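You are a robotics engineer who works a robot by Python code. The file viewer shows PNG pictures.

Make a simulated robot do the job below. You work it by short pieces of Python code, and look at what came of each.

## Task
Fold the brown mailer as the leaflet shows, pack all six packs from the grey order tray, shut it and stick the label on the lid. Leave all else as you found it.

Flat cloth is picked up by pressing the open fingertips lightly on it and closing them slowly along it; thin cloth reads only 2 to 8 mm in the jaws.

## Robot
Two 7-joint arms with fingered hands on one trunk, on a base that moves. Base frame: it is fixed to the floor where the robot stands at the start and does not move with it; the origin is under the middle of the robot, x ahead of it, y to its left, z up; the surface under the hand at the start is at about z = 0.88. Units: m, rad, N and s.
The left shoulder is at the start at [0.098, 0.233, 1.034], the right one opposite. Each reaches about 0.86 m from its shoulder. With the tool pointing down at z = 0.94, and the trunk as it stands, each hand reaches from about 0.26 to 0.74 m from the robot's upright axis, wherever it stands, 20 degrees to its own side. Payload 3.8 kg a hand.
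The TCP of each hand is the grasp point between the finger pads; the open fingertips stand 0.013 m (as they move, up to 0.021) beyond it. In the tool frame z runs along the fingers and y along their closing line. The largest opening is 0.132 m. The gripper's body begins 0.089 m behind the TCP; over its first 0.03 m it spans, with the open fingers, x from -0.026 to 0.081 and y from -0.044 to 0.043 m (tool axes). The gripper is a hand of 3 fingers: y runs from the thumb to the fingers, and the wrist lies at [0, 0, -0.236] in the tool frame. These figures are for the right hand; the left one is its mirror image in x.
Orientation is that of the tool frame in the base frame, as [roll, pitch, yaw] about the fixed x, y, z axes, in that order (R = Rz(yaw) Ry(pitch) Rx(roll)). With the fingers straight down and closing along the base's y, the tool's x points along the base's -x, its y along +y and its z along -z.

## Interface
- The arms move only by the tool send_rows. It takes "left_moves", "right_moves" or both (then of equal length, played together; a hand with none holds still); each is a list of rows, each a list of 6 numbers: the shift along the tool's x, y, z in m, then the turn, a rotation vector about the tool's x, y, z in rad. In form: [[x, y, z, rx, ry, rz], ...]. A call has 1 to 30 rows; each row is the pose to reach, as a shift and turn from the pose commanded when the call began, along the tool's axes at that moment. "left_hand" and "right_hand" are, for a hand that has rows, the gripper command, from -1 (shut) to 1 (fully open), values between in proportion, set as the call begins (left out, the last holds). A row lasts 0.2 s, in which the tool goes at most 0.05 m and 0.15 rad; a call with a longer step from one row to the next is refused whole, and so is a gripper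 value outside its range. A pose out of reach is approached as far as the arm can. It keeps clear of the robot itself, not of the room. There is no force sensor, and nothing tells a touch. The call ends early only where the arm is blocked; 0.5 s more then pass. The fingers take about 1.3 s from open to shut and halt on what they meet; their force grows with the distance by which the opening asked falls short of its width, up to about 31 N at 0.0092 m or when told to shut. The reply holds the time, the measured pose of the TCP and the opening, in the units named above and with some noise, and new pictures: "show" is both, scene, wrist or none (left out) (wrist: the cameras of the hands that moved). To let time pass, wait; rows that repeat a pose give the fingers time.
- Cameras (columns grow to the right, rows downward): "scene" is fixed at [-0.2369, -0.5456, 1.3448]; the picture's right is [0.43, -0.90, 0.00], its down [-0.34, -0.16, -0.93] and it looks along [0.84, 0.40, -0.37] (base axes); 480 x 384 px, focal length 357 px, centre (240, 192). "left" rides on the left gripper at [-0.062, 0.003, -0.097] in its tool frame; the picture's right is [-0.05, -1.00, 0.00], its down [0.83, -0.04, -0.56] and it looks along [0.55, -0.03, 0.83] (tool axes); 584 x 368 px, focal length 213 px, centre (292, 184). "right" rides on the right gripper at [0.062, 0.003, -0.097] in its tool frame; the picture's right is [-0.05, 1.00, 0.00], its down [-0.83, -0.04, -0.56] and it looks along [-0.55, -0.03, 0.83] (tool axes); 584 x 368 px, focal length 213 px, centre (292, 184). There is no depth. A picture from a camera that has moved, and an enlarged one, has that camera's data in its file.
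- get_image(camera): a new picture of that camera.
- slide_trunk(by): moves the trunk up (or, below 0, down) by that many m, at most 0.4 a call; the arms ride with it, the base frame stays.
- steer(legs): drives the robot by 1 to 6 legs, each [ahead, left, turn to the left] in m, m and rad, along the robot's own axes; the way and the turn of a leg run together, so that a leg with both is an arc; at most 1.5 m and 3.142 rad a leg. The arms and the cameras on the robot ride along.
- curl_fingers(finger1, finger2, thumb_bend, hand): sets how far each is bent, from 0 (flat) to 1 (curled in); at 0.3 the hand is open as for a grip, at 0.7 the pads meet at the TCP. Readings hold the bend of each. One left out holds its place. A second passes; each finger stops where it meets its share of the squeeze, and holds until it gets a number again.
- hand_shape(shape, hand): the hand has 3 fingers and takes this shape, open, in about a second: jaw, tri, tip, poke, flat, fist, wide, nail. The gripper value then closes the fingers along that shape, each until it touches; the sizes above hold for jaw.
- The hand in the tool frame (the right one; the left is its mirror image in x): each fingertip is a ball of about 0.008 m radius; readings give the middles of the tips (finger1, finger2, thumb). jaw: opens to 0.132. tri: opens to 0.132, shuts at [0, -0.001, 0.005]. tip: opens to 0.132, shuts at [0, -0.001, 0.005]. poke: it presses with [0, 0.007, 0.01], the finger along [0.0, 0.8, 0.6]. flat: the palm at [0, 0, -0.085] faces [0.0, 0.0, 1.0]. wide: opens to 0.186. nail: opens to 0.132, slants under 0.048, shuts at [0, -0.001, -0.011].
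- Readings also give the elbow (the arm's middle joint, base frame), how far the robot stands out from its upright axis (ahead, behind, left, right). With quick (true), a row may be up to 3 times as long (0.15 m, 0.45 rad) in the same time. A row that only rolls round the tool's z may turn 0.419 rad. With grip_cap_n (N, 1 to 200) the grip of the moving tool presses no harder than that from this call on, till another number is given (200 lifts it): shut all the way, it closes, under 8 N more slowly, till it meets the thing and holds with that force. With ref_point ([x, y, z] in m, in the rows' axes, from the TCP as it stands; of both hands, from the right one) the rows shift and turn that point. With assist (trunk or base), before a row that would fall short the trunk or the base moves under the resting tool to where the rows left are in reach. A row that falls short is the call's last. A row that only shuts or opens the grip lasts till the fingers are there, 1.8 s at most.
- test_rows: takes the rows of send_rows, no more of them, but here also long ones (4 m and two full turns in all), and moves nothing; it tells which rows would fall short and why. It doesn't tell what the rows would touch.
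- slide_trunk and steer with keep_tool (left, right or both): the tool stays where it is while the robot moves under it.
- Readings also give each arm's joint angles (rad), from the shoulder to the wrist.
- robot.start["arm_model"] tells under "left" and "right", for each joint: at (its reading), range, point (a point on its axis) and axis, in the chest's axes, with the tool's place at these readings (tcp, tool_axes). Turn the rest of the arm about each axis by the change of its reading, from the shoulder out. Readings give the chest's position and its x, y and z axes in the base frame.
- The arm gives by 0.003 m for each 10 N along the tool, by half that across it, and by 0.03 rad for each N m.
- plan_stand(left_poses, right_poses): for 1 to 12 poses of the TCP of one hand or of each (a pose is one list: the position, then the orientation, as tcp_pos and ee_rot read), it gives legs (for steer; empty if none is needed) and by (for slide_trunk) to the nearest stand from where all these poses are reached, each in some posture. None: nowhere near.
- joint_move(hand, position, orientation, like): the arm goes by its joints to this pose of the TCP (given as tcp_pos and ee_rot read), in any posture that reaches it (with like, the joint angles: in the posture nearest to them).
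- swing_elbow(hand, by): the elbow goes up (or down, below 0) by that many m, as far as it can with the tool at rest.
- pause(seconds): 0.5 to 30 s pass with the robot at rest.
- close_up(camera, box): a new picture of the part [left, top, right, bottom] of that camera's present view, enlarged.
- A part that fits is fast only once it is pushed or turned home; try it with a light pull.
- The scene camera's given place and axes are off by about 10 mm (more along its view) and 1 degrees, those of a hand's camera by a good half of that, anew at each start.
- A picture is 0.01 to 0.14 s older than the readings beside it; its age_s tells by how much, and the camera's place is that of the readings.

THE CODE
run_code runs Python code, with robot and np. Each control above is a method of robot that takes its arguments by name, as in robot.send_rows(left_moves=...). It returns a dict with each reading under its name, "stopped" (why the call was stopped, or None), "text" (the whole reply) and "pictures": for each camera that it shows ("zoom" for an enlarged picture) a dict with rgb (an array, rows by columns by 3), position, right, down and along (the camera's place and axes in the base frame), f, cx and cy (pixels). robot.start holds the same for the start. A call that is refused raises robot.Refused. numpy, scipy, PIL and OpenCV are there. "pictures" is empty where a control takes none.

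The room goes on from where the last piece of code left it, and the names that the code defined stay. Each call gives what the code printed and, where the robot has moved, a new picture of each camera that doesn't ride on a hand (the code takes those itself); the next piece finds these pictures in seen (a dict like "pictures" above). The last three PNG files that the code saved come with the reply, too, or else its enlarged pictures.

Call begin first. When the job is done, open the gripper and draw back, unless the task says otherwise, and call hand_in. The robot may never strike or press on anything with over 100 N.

Request:
begin()

```text
The code runs in /workdir/runs/start0.
t: 0.0
left_tcp_pos: [0.3344, 0.2858, 1.0499]
left_ee_rot: [-3.141, 0.002, -3.14]
left_width: 0.1317
left_shape: jaw
left_bend: [0.3, 0.3, 0.3]
left_fingertips: [[-0.0116, 0.0744, 0.0047], [0.0115, 0.0733, 0.0057], [-0.0006, -0.075, 0.0039]]
left_joint angles: [2.264, 1.724, -0.876, 2.147, -0.85, 2.011, -0.403]
left_elbow: [0.2086, 0.5153, 1.141]
right_tcp_pos: [0.4392, -0.0238, 1.0189]
right_ee_rot: [-3.141, 0.0, -3.142]
right_width: 0.1318
right_shape: jaw
right_bend: [0.3, 0.3, 0.3]
right_fingertips: [[0.0121, 0.074, 0.0049], [-0.0124, 0.0743, 0.0049], [-0.0005, -0.0749, 0.0041]]
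right_joint angles: [2.262, 0.759, -0.909, 1.688, 1.881, -2.011, -0.021]
right_elbow: [0.4045, -0.2919, 1.1189]
trunk travel left (down, up): [-0.325, 0.157]
robot x, y, heading: [0.0024, 0.0033, 0.006]
stands out: [0.495, 0.283, 0.584, 0.356]
chest position: [0.0512, -0.0008, 1.0242]
chest axes: [[0.8578, 0.0, -0.514], [0.0, 1.0, 0.0], [0.514, 0.0, 0.8578]]
at 0 s; pictures: scene
```

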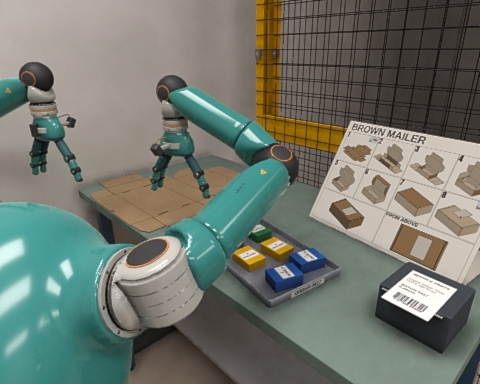

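```python
from PIL import Image
import json
print({k:v for k,v in robot.start.items() if k not in ('pictures',)})
def save(p,name,scale=1):
    im=Image.fromarray(np.asarray(p['rgb']).astype(np.uint8))
    if scale!=1: im=im.resize((int(im.width*scale),int(im.height*scale)),Image.LANCZOS)
    im.save(name)
z=robot.close_up(camera='scene',box=[300,110,480,290])
save(z['pictures']['zoom'],'leaf.png')
print(z['pictures']['zoom']['rgb'].shape)
l=robot.get_image(camera='left'); r=robot.get_image(camera='right')
save(l['pictures']['left'],'l.png',1.5); save(r['pictures']['right'],'r.png',1.5)
```

```text
{'stopped': None, 'text': 't: 0.0\nleft_tcp_pos: [0.3344, 0.2858, 1.0499]\nleft_ee_rot: [-3.141, 0.002, -3.14]\nleft_width: 0.1317\nleft_shape: jaw\nleft_bend: [0.3, 0.3, 0.3]\nleft_fingertips: [[-0.0116, 0.0744, 0.0047], [0.0115, 0.0733, 0.0057], [-0.0006, -0.075, 0.0039]]\nleft_joint angles: [2.264, 1.724, -0.876, 2.147, -0.85, 2.011, -0.403]\nleft_elbow: [0.2086, 0.5153, 1.141]\nright_tcp_pos: [0.4392, -0.0238, 1.0189]\nright_ee_rot: [-3.141, 0.0, -3.142]\nright_width: 0.1318\nright_shape: jaw\nright_bend: [0.3, 0.3, 0.3]\nright_fingertips: [[0.0121, 0.074, 0.0049], [-0.0124, 0.0743, 0.0049], [-0.0005, -0.0749, 0.0041]]\nright_joint angles: [2.262, 0.759, -0.909, 1.688, 1.881, -2.011, -0.021]\nright_elbow: [0.4045, -0.2919, 1.1189]\ntrunk travel left (down, up): [-0.325, 0.157]\nrobot x, y, heading: [0.0024, 0.0033, 0.006]\nstands out: [0.495, 0.283, 0.584, 0.356]\nchest position: [0.0512, -0.0008, 1.0242]\nchest axes: [[0.8578, 0.0, -0.514], [0.0, 1.0, 0.0], [0.514, 0.0, 0.8578]]', 't': 0.0, 'left_tcp_pos': [0.3344, 0.2858, 1.0499], 'left_ee_rot': [-3.141, 0.002, -3.14], 'left_width': 0.1317, 'left_shape': 'jaw', 'left_bend': [0.3, 0.3, 0.3], 'left_fingertips': [[-0.0116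, 0.0744, 0.0047], [0.0115, 0.0733, 0.0057], [-0.0006, -0.075, 0.0039]], 'left_joint angles': [2.264, 1.724, -0.876, 2.147, -0.85, 2.011, -0.403], 'left_elbow': [0.2086, 0.5153, 1.141], 'right_tcp_pos': [0.4392, -0.0238, 1.0189], 'right_ee_rot': [-3.141, 0.0, -3.142], 'right_width': 0.1318, 'right_shape': 'jaw', 'right_bend': [0.3, 0.3, 0.3], 'right_fingertips': [[0.0121, 0.074, 0.0049], [-0.0124, 0.0743, 0.0049], [-0.0005, -0.0749, 0.0041]], 'right_joint angles': [2.262, 0.759, -0.909, 1.688, 1.881, -2.011, -0.021], 'right_elbow': [0.4045, -0.2919, 1.1189], 'trunk travel left (down, up)': [-0.325, 0.157], 'robot x, y, heading': [0.0024, 0.0033, 0.006], 'stands out': [0.495, 0.283, 0.584, 0.356], 'chest position': [0.0512, -0.0008, 1.0242], 'chest axes': [[0.8578, 0.0, -0.514], [0.0, 1.0, 0.0], [0.514, 0.0, 0.8578]], 'arm_model': {'left': {'at': [2.26456, 1.72404, -0.87598, 2.14658, -0.84963, 2.00992, -0.40282], 'range': [[-1.15192, 2.96706], [-0.40143, 2.56563], [-2.56563, 2.56563], [0.03491, 2.51327], [-2.86234, 2.86234], [-2.00713, 2.00713], [-3.00197, 3.00197]], 'point': [[0.02, 0.1739, 0.0], [0.0357, 0.233, 0.0319], [0.0466, 0.3218, 0.0689], [0.0771, 0.5171, 0.1816], [0.0908, 0.4542, 0.2578], [0.1082, 0.2859, 0.3688], [0.1365, 0.2858, 0.3216]], 'axis': [[0.0, -0.9553, -0.2955], [-0.6394, -0.2272, 0.7345], [-0.1124, -0.9175, -0.3816], [0.9781, -0.0345, -0.205], [-0.0855, 0.832, -0.5482], [0.7882, 0.3931, 0.4736], [-0.5153, 0.0007, 0.857]], 'slides': [False, False, False, False, False, False, False], 'tcp': [0.2299, 0.2857, 0.1662], 'tool_axes': [[-0.857, -0.0011, -0.5153], [-0.0006, 1.0, -0.0011], [0.5153, -0.0007, -0.857]]}, 'right': {'at': [2.26264, 0.75869, -0.90879, 1.68721, 1.88216, -2.00992, -0.02059], 'range': [[-1.15192, 2.96706], [-0.40143, 2.56563], [-2.56563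, 2.56563], [0.03491, 2.51327], [-2.86234, 2.86234], [-2.00713, 2.00713], [-3.00197, 3.00197]], 'point': [[0.02, -0.1739, 0.0], [0.0357, -0.233, 0.0319], [0.1025, -0.2576, 0.0974], [0.2547, -0.2889, 0.2638], [0.2552, -0.2071, 0.3209], [0.2142, -0.024, 0.3967], [0.2425, -0.024, 0.3495]], 'axis': [[0.0, -0.9553, 0.2955], [0.638, -0.2276, -0.7357], [0.6904, -0.254, 0.6773], [-0.7128, -0.3984, 0.5772], [-0.2026, 0.9049, 0.3743], [0.8575, -0.0206, 0.514], [0.5141, 0.0, -0.8577]], 'slides': [False, False, False, False, False, False, False], 'tcp': [0.3357, -0.024, 0.1939], 'tool_axes': [[-0.8577, 0.0001, -0.5141], [0.0001, 1.0, 0.0], [0.5141, 0.0, -0.8577]]}}}
(384, 480, 3)
at 0 s; pictures: leaf.png, l.png, r.png
```

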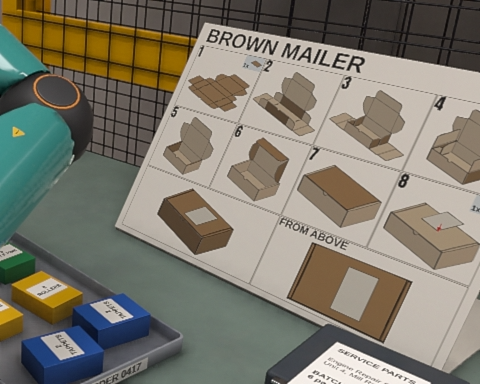

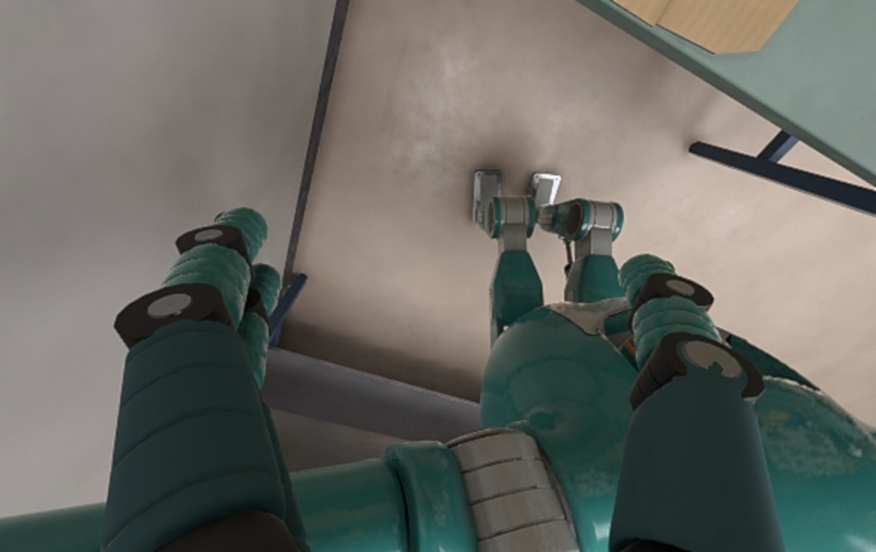

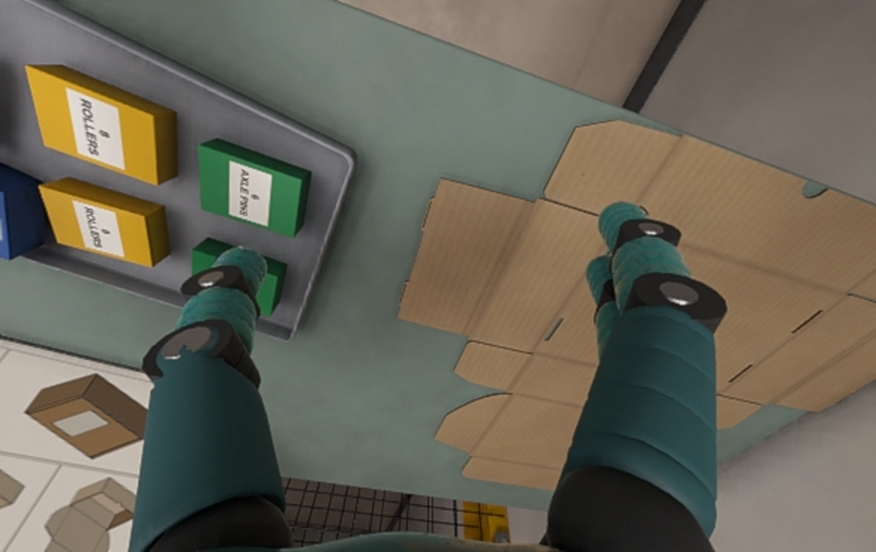

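```python
z=robot.close_up(camera='scene',box=[335,135,415,199]); save(z['pictures']['zoom'],'a.png',2)
z=robot.close_up(camera='scene',box=[400,140,480,204]); save(z['pictures']['zoom'],'b.png',2)
z=robot.close_up(camera='scene',box=[325,160,405,224]); save(z['pictures']['zoom'],'c.png',2)
```

```text
at 0 s; pictures: a.png, b.png, c.png
```

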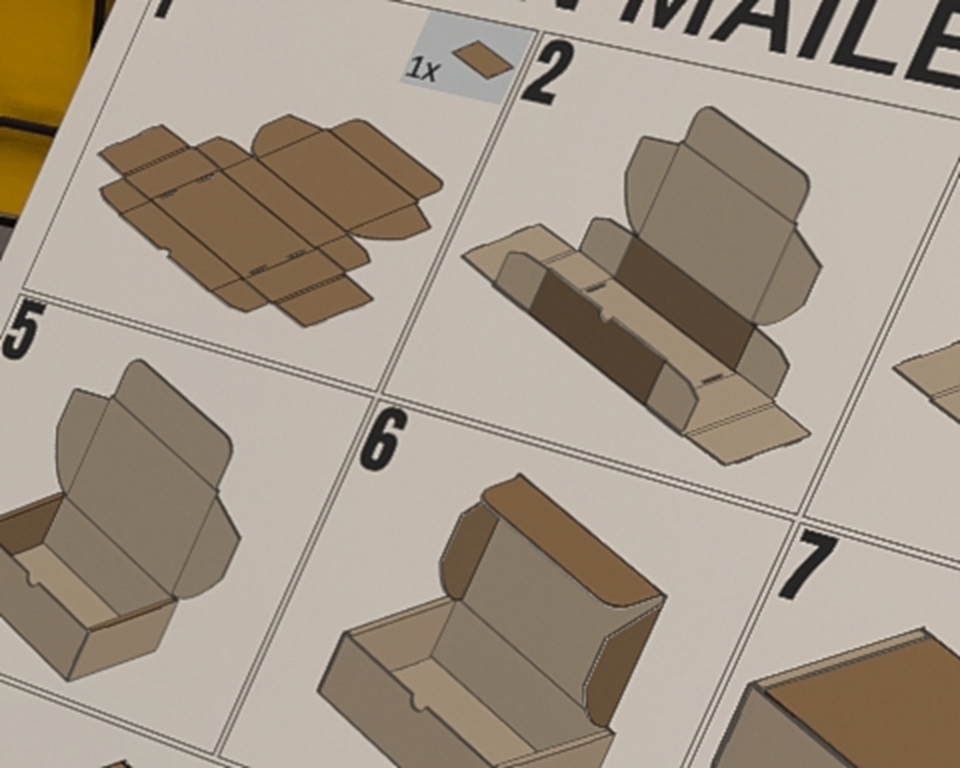

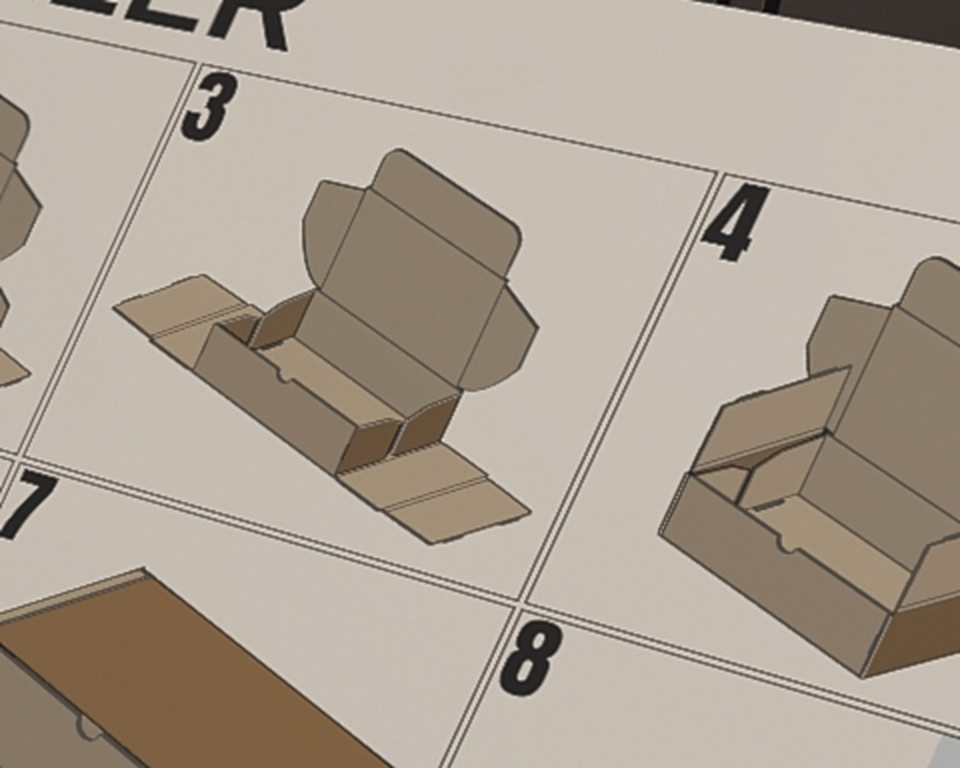

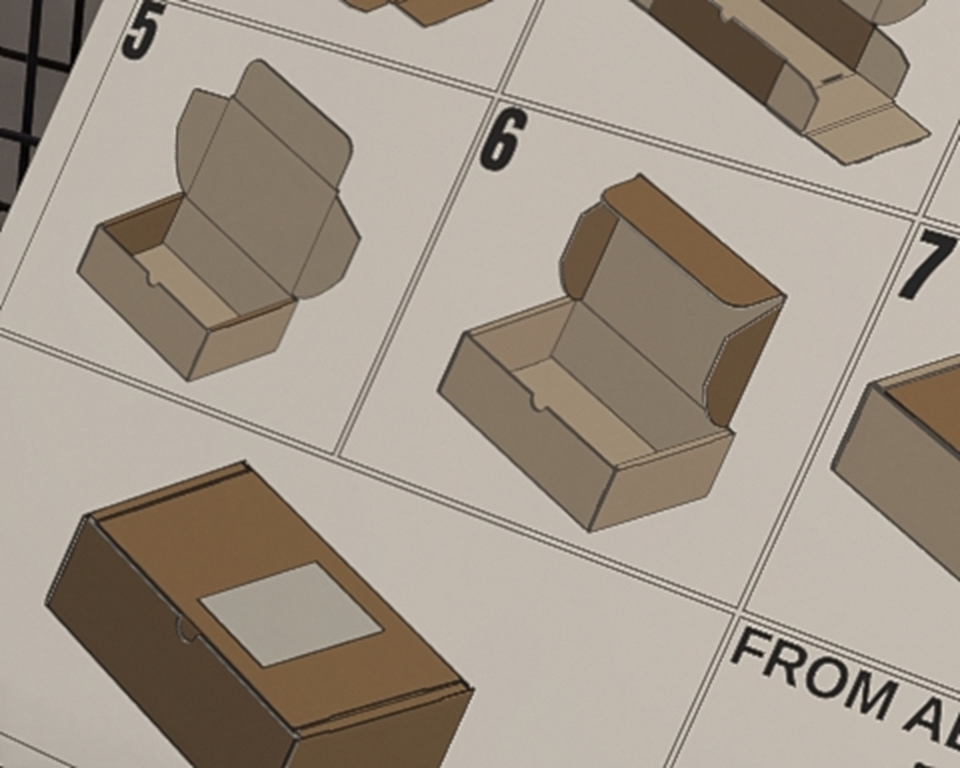

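```python
z=robot.close_up(camera='scene',box=[380,180,480,280]); save(z['pictures']['zoom'],'a.png',2)
z=robot.close_up(camera='scene',box=[365,255,480,355]); save(z['pictures']['zoom'],'b.png',2)
z=robot.close_up(camera='scene',box=[70,140,260,260]); save(z['pictures']['zoom'],'c.png',2)
```

```text
at 0 s; pictures: a.png, b.png, c.png
```

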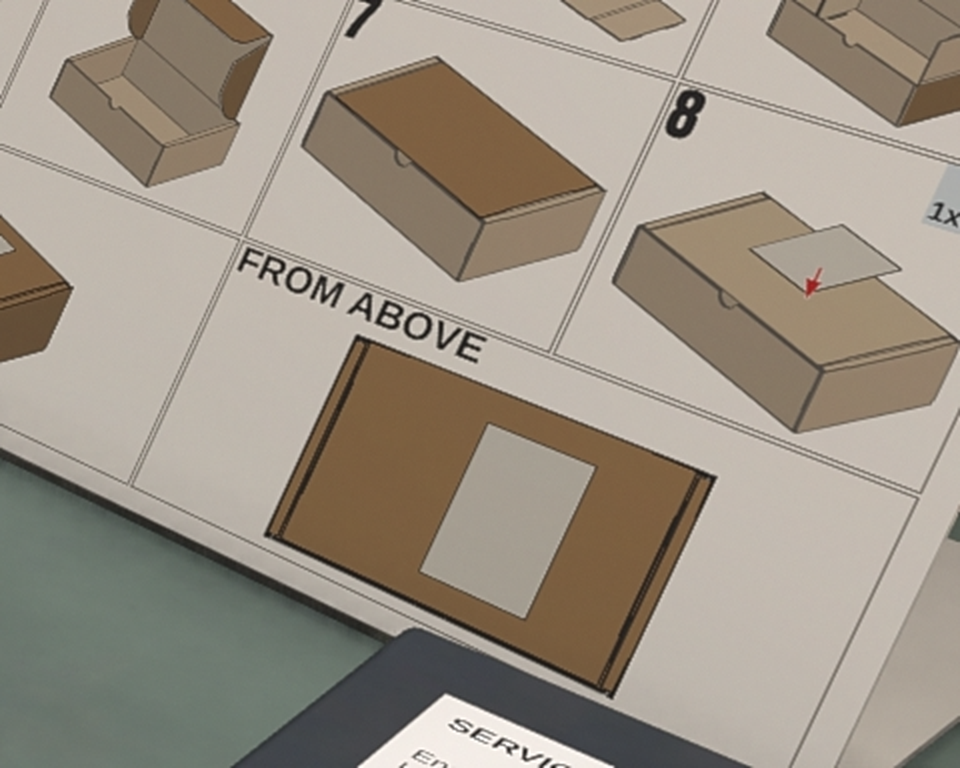

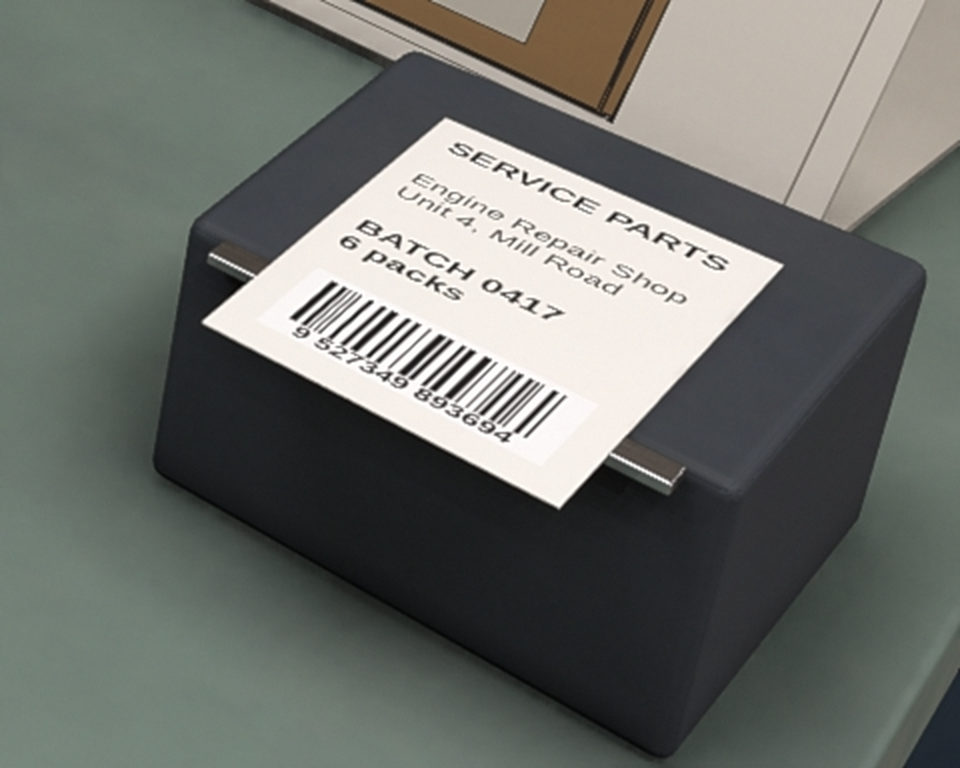

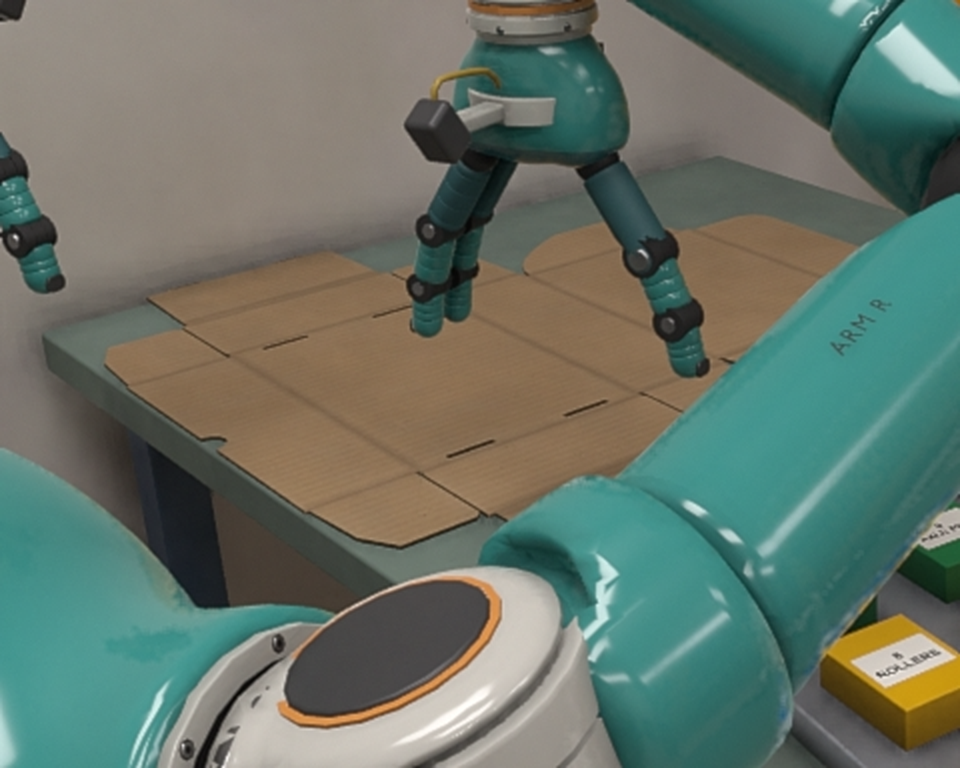

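```python
from scipy.spatial.transform import Rotation as Rot
import cv2
np.set_printoptions(precision=4,suppress=True,linewidth=150)
def ray(p,u,v):
    d=np.array(p['along'])+np.array(p['right'])*(u-p['cx'])/p['f']+np.array(p['down'])*(v-p['cy'])/p['f']
    return np.array(p['position'],float),d/np.linalg.norm(d)
def bp(p,u,v,z=0.88):
    o,d=ray(p,u,v); return o+d*(z-o[2])/d[2]
def proj(p,X):
    d=np.array(X,float)-np.array(p['position'])
    w=d@np.array(p['along'])
    return np.stack([p['cx']+p['f']*(d@np.array(p['right']))/w,p['cy']+p['f']*(d@np.array(p['down']))/w],-1)
def tri(obs):
    A=np.zeros((3,3));b=np.zeros(3)
    for p,u,v in obs:
        o,d=ray(p,u,v);M=np.eye(3)-np.outer(d,d);A+=M;b+=M@o
    X=np.linalg.solve(A,b)
    return X,[np.round(proj(p,X)-[u,v],1) for p,u,v in obs]
R0=r['pictures']['right']; L0=l['pictures']['left']; Z0=z['pictures']['zoom']
print({k:v for k,v in R0.items() if k!='rgb'})
print({k:v for k,v in Z0.items() if k!='rgb'})
for n,(u,v) in dict(sideNear=(441,178),sideFar=(399,319),earN=(618,121),notch=(815,190),tableA=(340,0),tableB=(876,200),tray1=(355,150),tray2=(292,340),back1=(285,477),back2=(540,515)).items():
    print(n,bp(R0,u/1.5,v/1.5))
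for n,(u,v) in dict(tc=(45,335),tb=(716,157),fr=(400,590),notch=(212,440),earN=(402,547),slot1=(470,449),slot2=(586,408),slot3=(286,343),sideL1=(148,298),sideL2=(331,252)).items():
    print(n,bp(Z0,u/2,v/2))
```

```text
{'position': array([ 0.378 , -0.0207,  1.1163]), 'right': array([ 0.0528,  0.9986, -0.0006]), 'down': array([ 0.8305, -0.0435,  0.5553]), 'along': array([ 0.5545, -0.0298, -0.8316]), 'f': 212.8, 'cx': 292.0, 'cy': 184.0, 'age_s': 0.048}
{'position': array([-0.2369, -0.5456,  1.3448]), 'right': array([ 0.4337, -0.9011,  0.    ]), 'down': array([-0.3371, -0.1622, -0.9274]), 'along': array([ 0.8356,  0.4022, -0.3741]), 'f': 901.3, 'cx': 429.5, 'cy': 171.8, 'age_s': 0.11}
sideNear [ 0.4487 -0.0224  0.88  ]
sideFar [ 0.5841 -0.0699  0.88  ]
earN [0.4168 0.0982 0.88  ]
notch [0.4726 0.2588 0.88  ]
tableA [ 0.3456 -0.0745  0.88  ]
tableB [0.4831 0.3102 0.88  ]
tray1 [ 0.4259 -0.0819  0.88  ]
tray2 [ 0.6067 -0.1832  0.88  ]
back1 [ 0.8942 -0.2836  0.88  ]
back2 [1.0558 0.1251 0.88  ]
tc [0.5695 0.4727 0.88  ]
tb [1.1605 0.2742 0.88  ]
fr [0.3933 0.02   0.88  ]
notch [0.4892 0.2409 0.88  ]
earN [0.4307 0.0489 0.88  ]
slot1 [0.5469 0.0916 0.88  ]
slot2 [0.6281 0.0626 0.88  ]
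slot3 [0.6309 0.3108 0.88  ]
sideL1 [0.6553 0.4641 0.88  ]
sideL2 [0.7947 0.4131 0.88  ]
at 0 s; pictures: none, as the robot has not moved
```

```python
for n,(u,v) in dict(w1=(346,0),w2=(292,275),foot=(692,148),foot2=(876,200),of=(303,277),of2=(275,340),f1=(487,175),f2=(545,178)).items():
    print(n,bp(L0,u/1.5,v/1.5,0.0))
for n,(u,v) in dict(w1=(680,0),w2=(623,107)).items():
    print(n,bp(R0,u/1.5,v/1.5,0.0))
for n,(u,v) in dict(t1=(578,0),t2=(876,183),e1=(718,53),e2=(760,50),e3=(655,25)).items():
    print(n,bp(L0,u/1.5,v/1.5,0.88))
import inspect
print([m for m in dir(robot) if not m.startswith('_')])
S={'last':robot.start}
CMD={}
def Rm(rpy): return Rot.from_euler('xyz',rpy).as_matrix()
def rpy(R): return Rot.from_matrix(R).as_euler('xyz')
def meas(h,res=None):
    res=res or S['last']
    return np.array(res[h+'_tcp_pos'],float),Rm(res[h+'_ee_rot'])
def sync(h=None,res=None):
    for k in ([h] if h else ['left','right']): CMD[k]=meas(k,res)
sync()
print(CMD)
print(l.keys())
```

```text
w1 [0.5262 0.5487 0.    ]
w2 [-0.3961  0.8777  0.    ]
foot [ 0.2012 -0.5876  0.    ]
foot2 [ 0.0582 -1.363   0.    ]
of [-0.4041  0.8323  0.    ]
of2 [-0.7939  1.0403  0.    ]
f1 [0.0736 0.0974 0.    ]
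f2 [ 0.0739 -0.1117  0.    ]
w1 [0.2729 0.63   0.    ]
w2 [0.5221 0.5464 0.    ]
t1 [0.4338 0.2019 0.88  ]
t2 [ 0.3313 -0.0833  0.88  ]
e1 [0.4116 0.0979 0.88  ]
e2 [0.4147 0.0701 0.88  ]
e3 [0.4241 0.1475 0.88  ]
['Refused', 'start']
{'left': (array([0.3344, 0.2858, 1.0499]), array([[-1.    , -0.0016,  0.002 ],
       [-0.0016,  1.    , -0.0006],
       [-0.002 , -0.0006, -1.    ]])), 'right': (array([ 0.4392, -0.0238,  1.0189]), array([[-1.    ,  0.0004, -0.    ],
       [ 0.0004,  1.    , -0.0006],
       [ 0.    , -0.0006, -1.    ]]))}
dict_keys(['stopped', 'text', 'taken', 'pictures'])
at 0 s; pictures: none, as the robot has not moved
```

```python
TH=np.radians(-19.7)
def setframe(th):
    global TH,RT
    TH=th; RT=Rot.from_euler('z',th).as_matrix()
setframe(TH)
def T2B(p): return RT@np.array(p,float)
def B2T(p): return RT.T@np.array(p,float)
def brief(res=None):
    res=res or S['last']
    for h in ['left','right']:
        p,R=meas(h,res)
        print(h[0],'T',B2T(p),'z',B2T(R[:,2]).round(2),'y',B2T(R[:,1]).round(2),'w',res[h+'_width'],'elb',B2T(res[h+'_elbow']).round(3),'q',res[h+'_joint angles'])
    if res.get('stopped'): print('STOPPED',res['stopped'])
def do(name,**k):
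    res=getattr(robot,name)(**k)
    if 'left_tcp_pos' in res: S['last']=res
    if res.get('stopped'): print('STOPPED',name,res['stopped'])
    return res
res=do('slide_trunk',by=0.15)
print(res['text']); sync(); brief()
```

```text
t: 2.4
left_tcp_pos: [0.3345, 0.2865, 1.1971]
left_ee_rot: [3.141, -0.007, 3.139]
left_width: 0.1317
left_shape: jaw
left_bend: [0.3, 0.3, 0.3]
left_fingertips: [[-0.0116, 0.0744, 0.0047], [0.0115, 0.0733, 0.0057], [-0.0006, -0.075, 0.0039]]
left_joint angles: [1.693, 1.485, -0.789, 1.977, -1.03, 2.012, -0.51]
left_elbow: [0.1832, 0.5023, 1.2942]
right_tcp_pos: [0.4401, -0.0234, 1.164]
right_ee_rot: [-3.14, -0.003, 3.141]
right_width: 0.1318
right_shape: jaw
right_bend: [0.3, 0.3, 0.3]
right_fingertips: [[0.0121, 0.074, 0.0049], [-0.0124, 0.0743, 0.0049], [-0.0005, -0.0749, 0.0041]]
right_joint angles: [1.85, 0.606, -0.899, 1.449, 1.737, -2.005, -0.258]
right_elbow: [0.3433, -0.2752, 1.27]
trunk travel left (down, up): [-0.475, 0.007]
robot x, y, heading: [0.0024, 0.0033, 0.006]
stands out: [0.486, 0.28, 0.572, 0.348]
chest position: [-0.0108, -0.0001, 1.1779]
chest axes: [[0.9882, -0.0001, -0.1532], [0.0, 1.0, -0.0001], [0.1532, 0.0001, 0.9882]]
l T [0.2183 0.3825 1.1971] z [-0.01 -0.   -1.  ] y [-0.33  0.94  0.  ] w 0.1317 elb [0.003 0.535 1.294] q [1.693, 1.485, -0.789, 1.977, -1.03, 2.012, -0.51]
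r T [0.4222 0.1263 1.164 ] z [-0. -0. -1.] y [-0.34  0.94 -0.  ] w 0.1318 elb [ 0.416 -0.143  1.27 ] q [1.85, 0.606, -0.899, 1.449, 1.737, -2.005, -0.258]
at 2 s; pictures: scene
```

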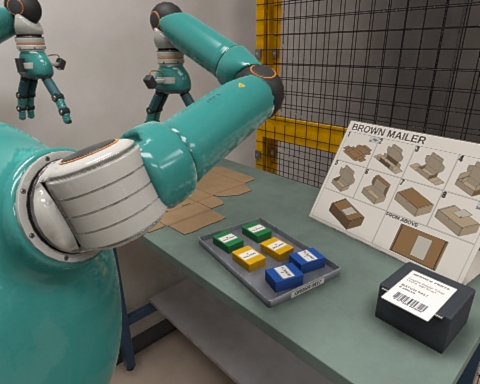

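```python
def ori(z,y):
    "tool orientation in base frame from z and y directions given in the table frame"
    z=np.array(z,float);z/=np.linalg.norm(z);y=np.array(y,float);y=y-z*(y@z);y/=np.linalg.norm(y)
    return RT@np.stack([np.cross(y,z),y,z],1)
def interp(p0,R0,p1,R1,n):
    rv=Rot.from_matrix(R0.T@R1).as_rotvec()
    return [(p0+(p1-p0)*k/n,R0@Rot.from_rotvec(rv*k/n).as_matrix()) for k in range(1,n+1)]
def nsteps(p0,R0,p1,R1,ds,dr):
    return max(1,int(np.ceil(np.linalg.norm(p1-p0)/ds-1e-9)),int(np.ceil(Rot.from_matrix(R0.T@R1).magnitude()/dr-1e-9)))
def rows_of(h,poses):
    p0,R0=CMD[h]
    return [list(map(float,np.r_[R0.T@(p-p0),Rot.from_matrix(R0.T@R).as_rotvec()])) for p,R in poses]
def play(L=None,R=None,lh=None,rh=None,**kw):
    "L,R: lists of base-frame poses, one per row"
    n=max(len(L or []),len(R or []))
    if L: L=list(L)+[L[-1]]*(n-len(L))
    if R: R=list(R)+[R[-1]]*(n-len(R))
    for i in range(0,n,30):
        k=dict(kw)
        if L:
            k['left_moves']=rows_of('left',L[i:i+30])
            if lh is not None:k['left_hand']=lh
        if R:
            k['right_moves']=rows_of('right',R[i:i+30])
            if rh is not None:k['right_hand']=rh
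        res=do('send_rows',**k)
        if res.get('stopped'):
            if L: sync('left')
            if R: sync('right')
            return False
        if L: CMD['left']=L[min(i+30,n)-1]
        if R: CMD['right']=R[min(i+30,n)-1]
    return True
def path(L=None,R=None,ds=0.03,dr=0.12):
    "L,R: lists of waypoints (pT, Rbase or None); same length if both"
    out={'left':[],'right':[]};cur={h:CMD[h] for h in CMD}
    W={h:w for h,w in (('left',L),('right',R)) if w}
    for i in range(max(len(w) for w in W.values())):
        tg={}
        for h,w in W.items():
            p,Rr=w[min(i,len(w)-1)]
            tg[h]=(cur[h][0] if p is None else T2B(p),cur[h][1] if Rr is None else Rr)
        n=max(nsteps(*cur[h],*tg[h],ds,dr) for h in W)
        for h in W:
            out[h]+=interp(*cur[h],*tg[h],n);cur[h]=tg[h]
    return out['left'] or None,out['right'] or None
def go(L=None,R=None,ds=0.03,dr=0.12,**kw):
    if L is not None and isinstance(L,tuple): L=[L]
    if R is not None and isinstance(R,tuple): R=[R]
    a,b=path(L,R,ds,dr)
    return play(a,b,**kw)
def test(L=None,R=None):
    if L is not None and isinstance(L,tuple): L=[L]
    if R is not None and isinstance(R,tuple): R=[R]
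    k={}
    for h,w in (('left',L),('right',R)):
        if w: k[h+'_moves']=rows_of(h,[(T2B(p),Rr) for p,Rr in w])
    return robot.test_rows(**k)['text']
def pic(c): return robot.get_image(camera=c)['pictures'][c]
def zoom(c,box): return robot.close_up(camera=c,box=[int(x) for x in box])['pictures']['zoom']
def bT(p,u,v,z=0.88): return B2T(bp(p,u,v,z))
def pT(p,X): return proj(p,np.array(X,float)@RT.T)
Rv=ori([0.15,0.1,-1],[0,1,0])
print(test(R=([0.45,0.30,1.16],Rv)))
print(test(L=([0.15,0.40,1.2],CMD['left'][1])))
```

```text
every row is in reach
right fingertips at the last pose, as now bent (base frame): [[0.537, 0.204, 1.166], [0.559, 0.196, 1.17], [0.5, 0.06, 1.154]]
every row is in reach
left fingertips at the last pose, as now bent (base frame): [[0.287, 0.399, 1.197], [0.263, 0.399, 1.197], [0.275, 0.25, 1.198]]
at 2 s; pictures: scene
```

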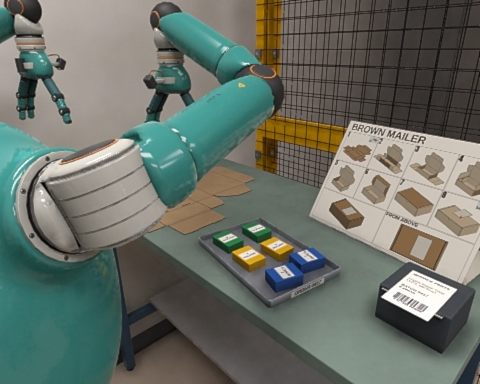

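```python
Rv=ori([0.0,0.05,-1],[0,1,0])
go(R=([0.47,0.33,1.13],Rv),ds=0.045)
do('hand_shape',shape='wide',hand='right')
brief()
P1=pic('right'); save(P1,'a.png',2)
```

```text
l T [0.2177 0.3818 1.1989] z [-0.  0. -1.] y [-0.34  0.94  0.  ] w 0.1317 elb [0.003 0.536 1.294] q [1.695, 1.487, -0.787, 1.979, -1.028, 2.012, -0.508]
r T [0.456  0.2841 1.1403] z [ 0.    0.04 -1.  ] y [-0.07  1.    0.04] w 0.1855 elb [0.287 0.042 1.294] q [2.159, -0.026, -1.152, 0.197, 1.665, -1.813, -0.59]
at 5 s; pictures: scene, a.png
```

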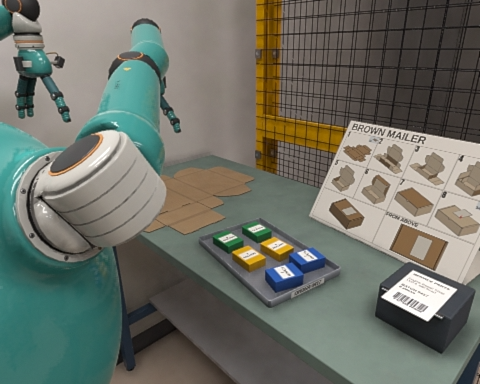

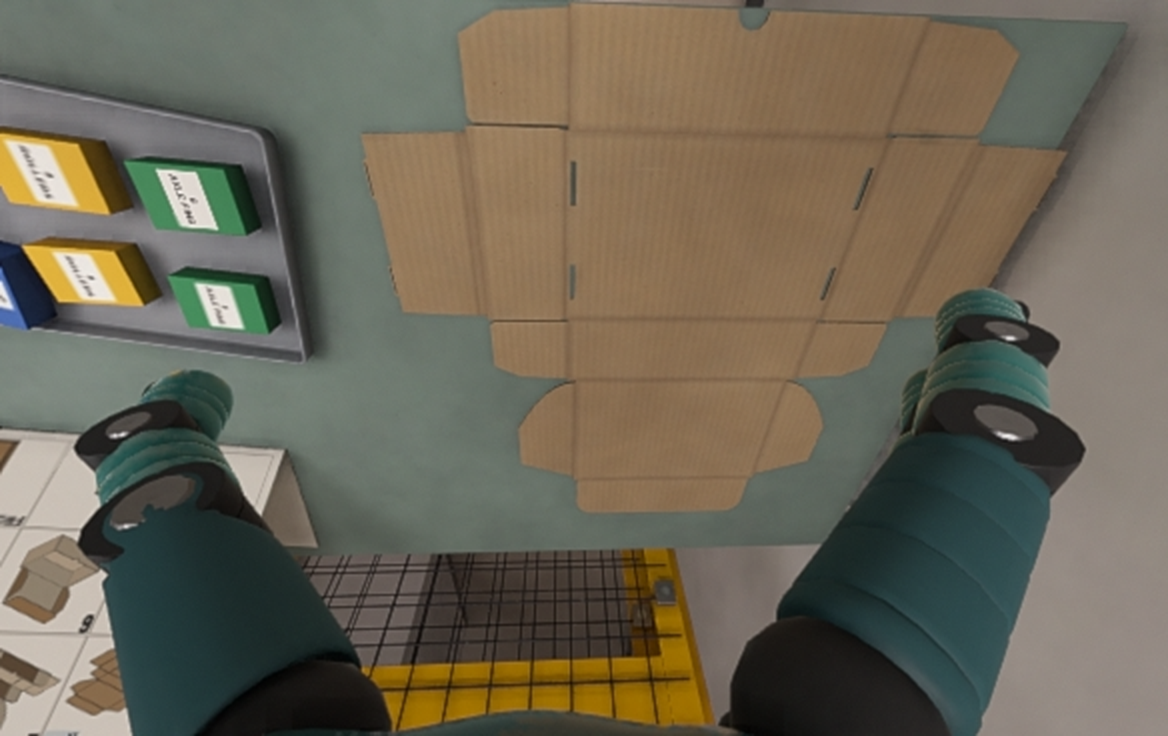

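```python
print(S['last']['text'][:300])
sync()
def topview(p,a0,a1,b0,b1,z=0.88,res=0.0006,name=None,grid=0.05):
    H=int((a1-a0)/res);W=int((b1-b0)/res)
    A,B=np.meshgrid(a1-(np.arange(H)+.5)*res,b1-(np.arange(W)+.5)*res,indexing='ij')
    uv=pT(p,np.stack([A,B,np.full_like(A,z)],-1)).astype(np.float32)-0.5
    im=cv2.remap(np.ascontiguousarray(p['rgb']).astype(np.uint8),uv[...,0],uv[...,1],cv2.INTER_CUBIC)
    if grid:
        for a in np.arange(np.ceil(a0/grid)*grid,a1,grid):
            y=int((a1-a)/res);cv2.line(im,(0,y),(12,y),(255,255,0),1);cv2.putText(im,'%.2f'%a,(14,y+4),0,0.4,(255,255,0),1)
            for b in np.arange(np.ceil(b0/grid)*grid,b1,grid):
                x=int((b1-b)/res);cv2.drawMarker(im,(x,y),(0,255,255),cv2.MARKER_CROSS,5,1)
        for b in np.arange(np.ceil(b0/grid)*grid,b1,grid):
            x=int((b1-b)/res);cv2.line(im,(x,0),(x,12),(255,255,0),1);cv2.putText(im,'%.2f'%b,(x-14,24),0,0.4,(255,255,0),1)
    if name: Image.fromarray(im).save(name)
    return im
topview(P1,0.3,1.05,0.0,0.75,res=0.00075,name='a.png')
P2=pic('scene')
Z2=zoom('scene',[140,140,280,252]); save(Z2,'b.png',2)
```

```text
t: 5.4
left_tcp_pos: [0.3337, 0.2861, 1.1989]
left_ee_rot: [3.14, -0.003, -3.141]
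left_width: 0.1317
left_shape: jaw
left_bend: [0.3, 0.3, 0.3]
left_fingertips: [[-0.0116, 0.0744, 0.0047], [0.0115, 0.0733, 0.0057], [-0.0006, -0.075, 0.0039]]
left_joint angles: [1.695, 1.487, -0.787, 1.979, -1.028, 2
at 5 s; pictures: a.png, b.png
```

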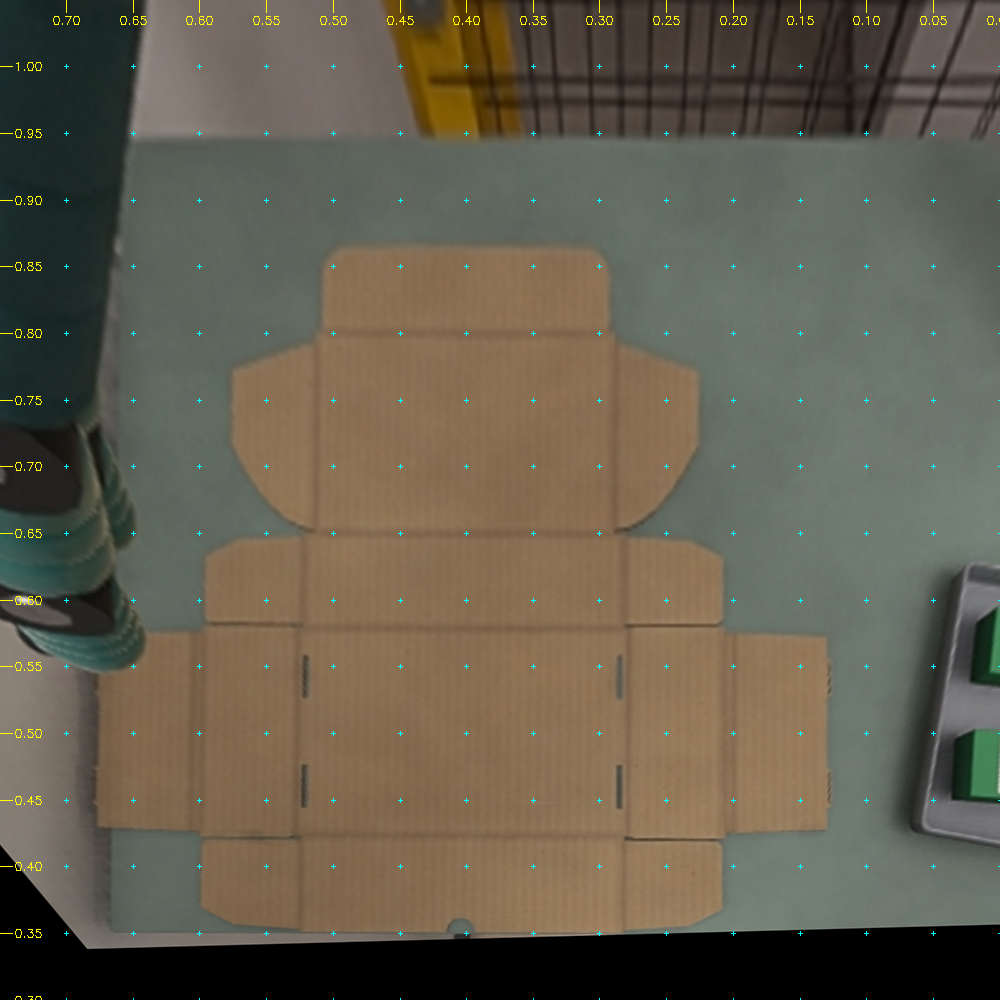

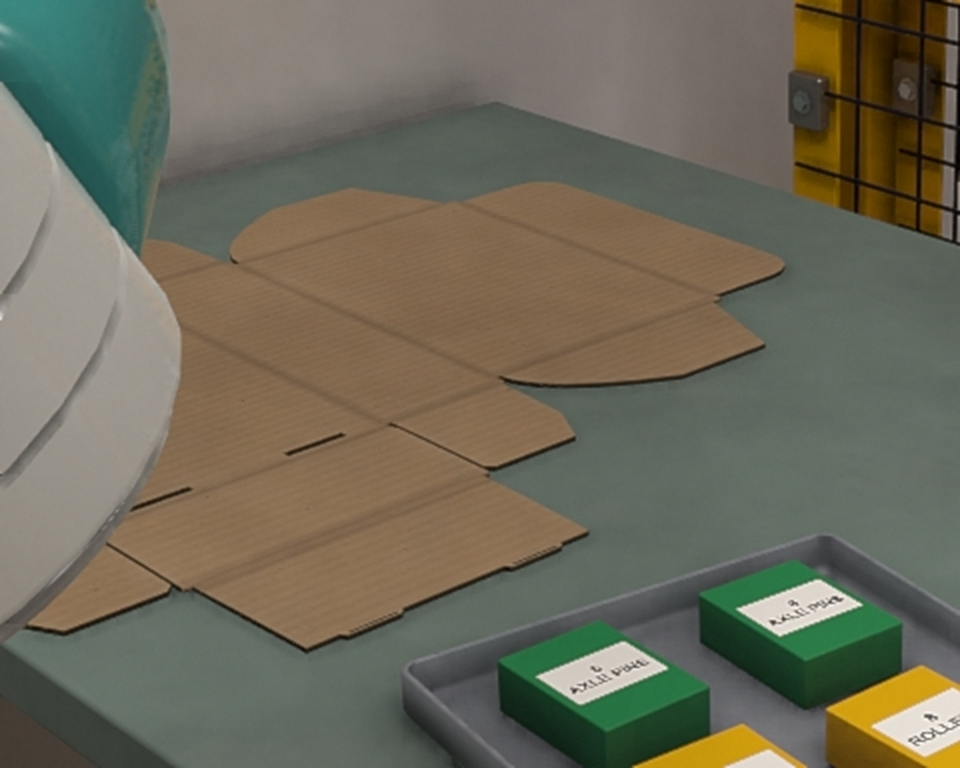

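```python
_play=play
def play(L=None,R=None,lh=None,rh=None,**kw):
    "L,R: lists of base-frame poses, one per row"
    n=max(len(L or []),len(R or []))
    if L: L=list(L)+[L[-1]]*(n-len(L))
    if R: R=list(R)+[R[-1]]*(n-len(R))
    for i in range(0,n,30):
        k=dict(kw)
        if L:
            k['left_moves']=rows_of('left',L[i:i+30])
            if lh is not None:k['left_hand']=lh
        if R:
            k['right_moves']=rows_of('right',R[i:i+30])
            if rh is not None:k['right_hand']=rh
        res=do('send_rows',**k)
        extra=[ln for ln in res['text'].split('\n') if not ln.startswith(('t:','left_','right_','trunk travel','robot x','stands out','chest '))]
        if extra: print('NOTE',extra)
        bad=bool(res.get('stopped'))
        for h,P in (('left',L),('right',R)):
            if P:
                CMD[h]=P[min(i+30,n)-1]
                p,Rr=meas(h); e=np.linalg.norm(p-CMD[h][0]); er=Rot.from_matrix(Rr.T@CMD[h][1]).magnitude()
                if e>0.004 or er>0.03: print('dev',h,B2T(p-CMD[h][0]),round(er,3))
                if e>0.02 or er>0.15: bad=True
        if bad:
            if L: sync('left')
            if R: sync('right')
            print('resynced'); return False
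    return True
camT=B2T([-0.2369,-0.5456,1.3448]); print(camT)
tgt=np.array([0.42,-0.12,1.10])
d=camT-tgt; print(d)
Rs=ori([0,0,-1],[-0.55,0.83,0])
print(test(R=(tgt,Rs)))
go(R=(tgt,Rs),ds=0.045,rh=1)
brief()
```

```text
[-0.0391 -0.5935  1.3448]
[-0.4591 -0.4735  0.2448]
every row is in reach
right fingertips at the last pose, as now bent (base frame): [[0.32, -0.158, 1.114], [0.344, -0.153, 1.114], [0.38, -0.352, 1.116]]
NOTE ["right joints allow a turn about the tool's z of: [3.665, -2.269]"]
l T [0.2176 0.3817 1.199 ] z [-0.  0. -1.] y [-0.34  0.94  0.  ] w 0.1317 elb [0.006 0.537 1.294] q [1.716, 1.494, -0.775, 1.983, -1.018, 2.023, -0.497]
r T [ 0.4205 -0.1196  1.1037] z [ 0.  0. -1.] y [-0.55  0.83  0.  ] w 0.1857 elb [ 0.356 -0.405  1.274] q [1.663, 1.471, -1.009, 2.126, 1.972, -1.74, -0.716]
at 8 s; pictures: scene
```

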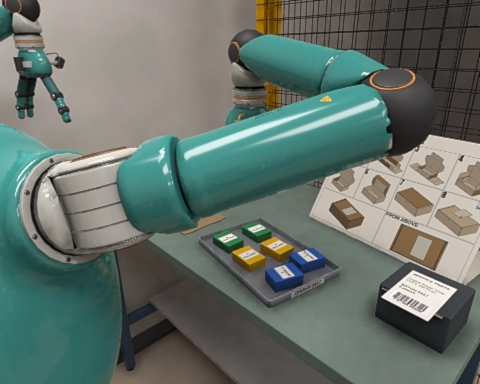

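```python
go(L=([0.25,0.33,1.199],ori([0,0,-1],[-0.954,0.30,0])),ds=0.03)
brief()
def tips(h): return np.array(S['last'][h+'_fingertips'])
def shot_left():
    p,R=meas('left'); c=proj(seen0,p+R@np.array([0,0,-0.05]))
    x0=max(0,c[0]-48); y0=max(0,c[1]-38)
    return zoom('scene',[x0,y0,x0+96,y0+77])['rgb']
seen0=pic('scene')
ims=[]
ims.append(shot_left())
do('hand_shape',shape='nail',hand='left'); print('nail open',tips('left').tolist(),S['last']['left_bend'])
for g in (-0.2,-0.5,-1):
    play(L=[CMD['left']]*5,lh=g); print(g,S['last']['left_width'],tips('left').tolist(),S['last']['left_bend']); ims.append(shot_left())
for s in ('flat','poke'):
    do('hand_shape',shape=s,hand='left'); print(s,tips('left').tolist(),S['last']['left_bend']); ims.append(shot_left())
Image.fromarray(np.vstack([np.hstack(ims[:3]),np.hstack(ims[3:])]).astype(np.uint8)).save('a.png')
```

```text
NOTE ["left joints allow a turn about the tool's z of: [3.491, -2.618]"]
l T [0.249  0.3291 1.1984] z [ 0. -0. -1.] y [-0.96  0.29 -0.  ] w 0.1317 elb [0.037 0.514 1.325] q [1.932, 1.37, -1.059, 1.963, -1.005, 1.887, 0.515]
r T [ 0.4214 -0.1197  1.1035] z [-0.  0. -1.] y [-0.55  0.84  0.  ] w 0.1857 elb [ 0.353 -0.403  1.276] q [1.625, 1.449, -1.004, 2.112, 1.955, -1.74, -0.717]
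nail open [[-0.0116, 0.0744, 0.0047], [0.0115, 0.0733, 0.0057], [-0.0006, -0.075, 0.0039]] [0.3, 0.3, 0.3]
NOTE ["left joints allow a turn about the tool's z of: [3.491, -2.618]"]
-0.2 0.0528 [[-0.0121, 0.0343, -0.0086], [0.0115, 0.0341, -0.0078], [-0.0003, -0.0347, -0.008]] [0.57, 0.57, 0.42]
NOTE ["left joints allow a turn about the tool's z of: [3.491, -2.618]"]
-0.5 0.0329 [[-0.0119, 0.0238, -0.0111], [0.0117, 0.0237, -0.0102], [-0.0005, -0.0257, -0.012]] [0.65, 0.65, 0.48]
NOTE ["left joints allow a turn about the tool's z of: [3.491, -2.618]"]
-1 0.0 [[-0.0117, 0.0011, -0.0131], [0.0123, 0.0004, -0.0131], [0.0001, -0.0028, -0.014]] [0.78, 0.78, 0.89]
flat [[-0.012, 0.0191, 0.0153], [0.0121, 0.0188, 0.0146], [0.0003, 0.0189, 0.0031]] [0.59, 0.59, 0.21]
poke [[-0.0122, 0.0151, -0.0184], [0.0122, 0.015, -0.0182], [0.0006, 0.0273, -0.0142]] [0.73, 0.73, 1.0]
at 21 s; pictures: scene, a.png
```

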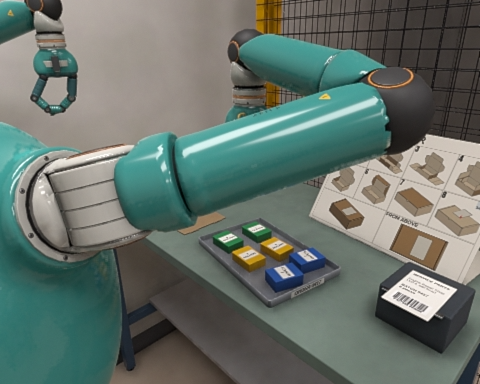

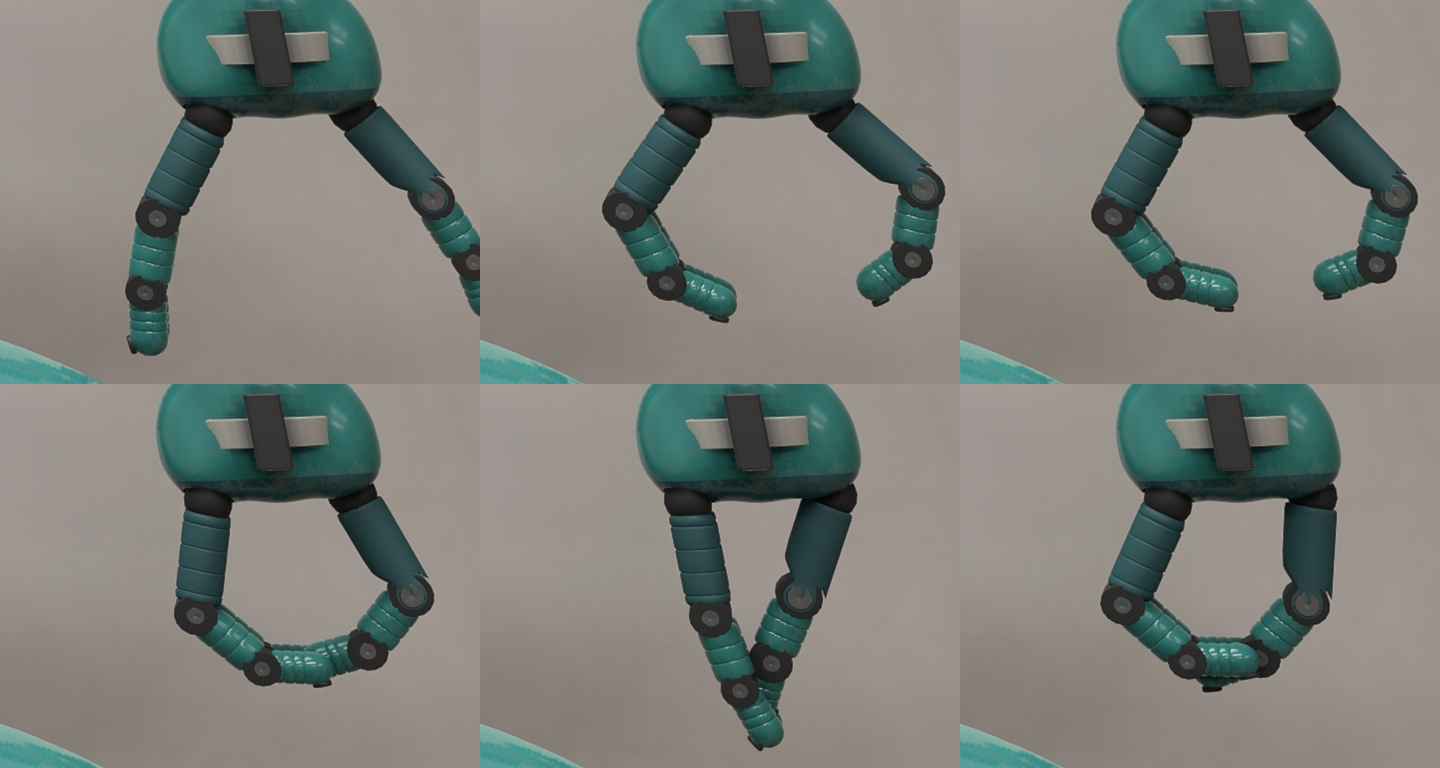

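```python
def shot_left():
    p,R=meas('left'); c=proj(seen0,p+R@np.array([0,0,-0.04]))
    x0=max(0,c[0]-45); y0=max(0,c[1]-38)
    return zoom('scene',[x0,y0,x0+100,y0+80])['rgb']
ims=[]
do('hand_shape',shape='jaw',hand='left'); play(L=[CMD['left']]*5,lh=1); print(tips('left').tolist())
for s in ('flat','poke','fist'):
    do('hand_shape',shape=s,hand='left'); print(s,tips('left').tolist(),S['last']['left_bend']); ims.append(shot_left())
    do('hand_shape',shape='jaw',hand='left')
play(L=[CMD['left']]*5,lh=-1); print('jaw shut',tips('left').tolist(),S['last']['left_bend']); ims.append(shot_left())
play(L=[CMD['left']]*5,lh=1)
do('curl_fingers',finger1=0,finger2=0,thumb_bend=0,hand='left'); print('0',tips('left').tolist(),S['last']['left_bend']); ims.append(shot_left())
do('curl_fingers',finger1=1,finger2=0.7,thumb_bend=0.0,hand='left'); print('1,.7,0',tips('left').tolist(),S['last']['left_bend']); ims.append(shot_left())
Image.fromarray(np.vstack([np.hstack(ims[:3]),np.hstack(ims[3:])]).astype(np.uint8)).save('a.png')
```

```text
NOTE ["left joints allow a turn about the tool's z of: [3.491, -2.618]"]
[[-0.012, 0.0748, 0.0045], [0.0122, 0.075, 0.0053], [-0.0002, -0.075, 0.0034]]
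flat [[-0.0122, 0.0259, 0.0154], [0.0112, 0.0259, 0.0159], [0.0001, 0.0237, 0.0011]] [0.55, 0.55, 0.16]
poke [[-0.0123, 0.016, -0.0198], [0.012, 0.016, -0.0188], [-0.0002, 0.0281, -0.014]] [0.73, 0.73, 1.0]
fist [[-0.0116, -0.0338, -0.075], [0.0121, -0.0362, -0.0739], [0.0003, 0.0078, -0.0044]] [1.0, 1.0, 0.89]
NOTE ["left joints allow a turn about the tool's z of: [3.491, -2.618]"]
jaw shut [[-0.0117, -0.0277, -0.0184], [0.0117, -0.0283, -0.0173], [-0.0001, -0.0006, 0.0033]] [0.89, 0.89, 0.83]
NOTE ["left joints allow a turn about the tool's z of: [3.491, -2.618]"]
0 [[-0.0119, 0.1038, -0.0137], [0.0116, 0.1026, -0.0117], [0.0003, -0.0961, -0.009]] [0.0, 0.0, 0.01]
1,.7,0 [[-0.012, 0.0352, 0.0116], [0.0121, 0.038, 0.0143], [0.0003, -0.0961, -0.009]] [0.52, 0.5, 0.28]
at 41 s; pictures: scene, a.png
```

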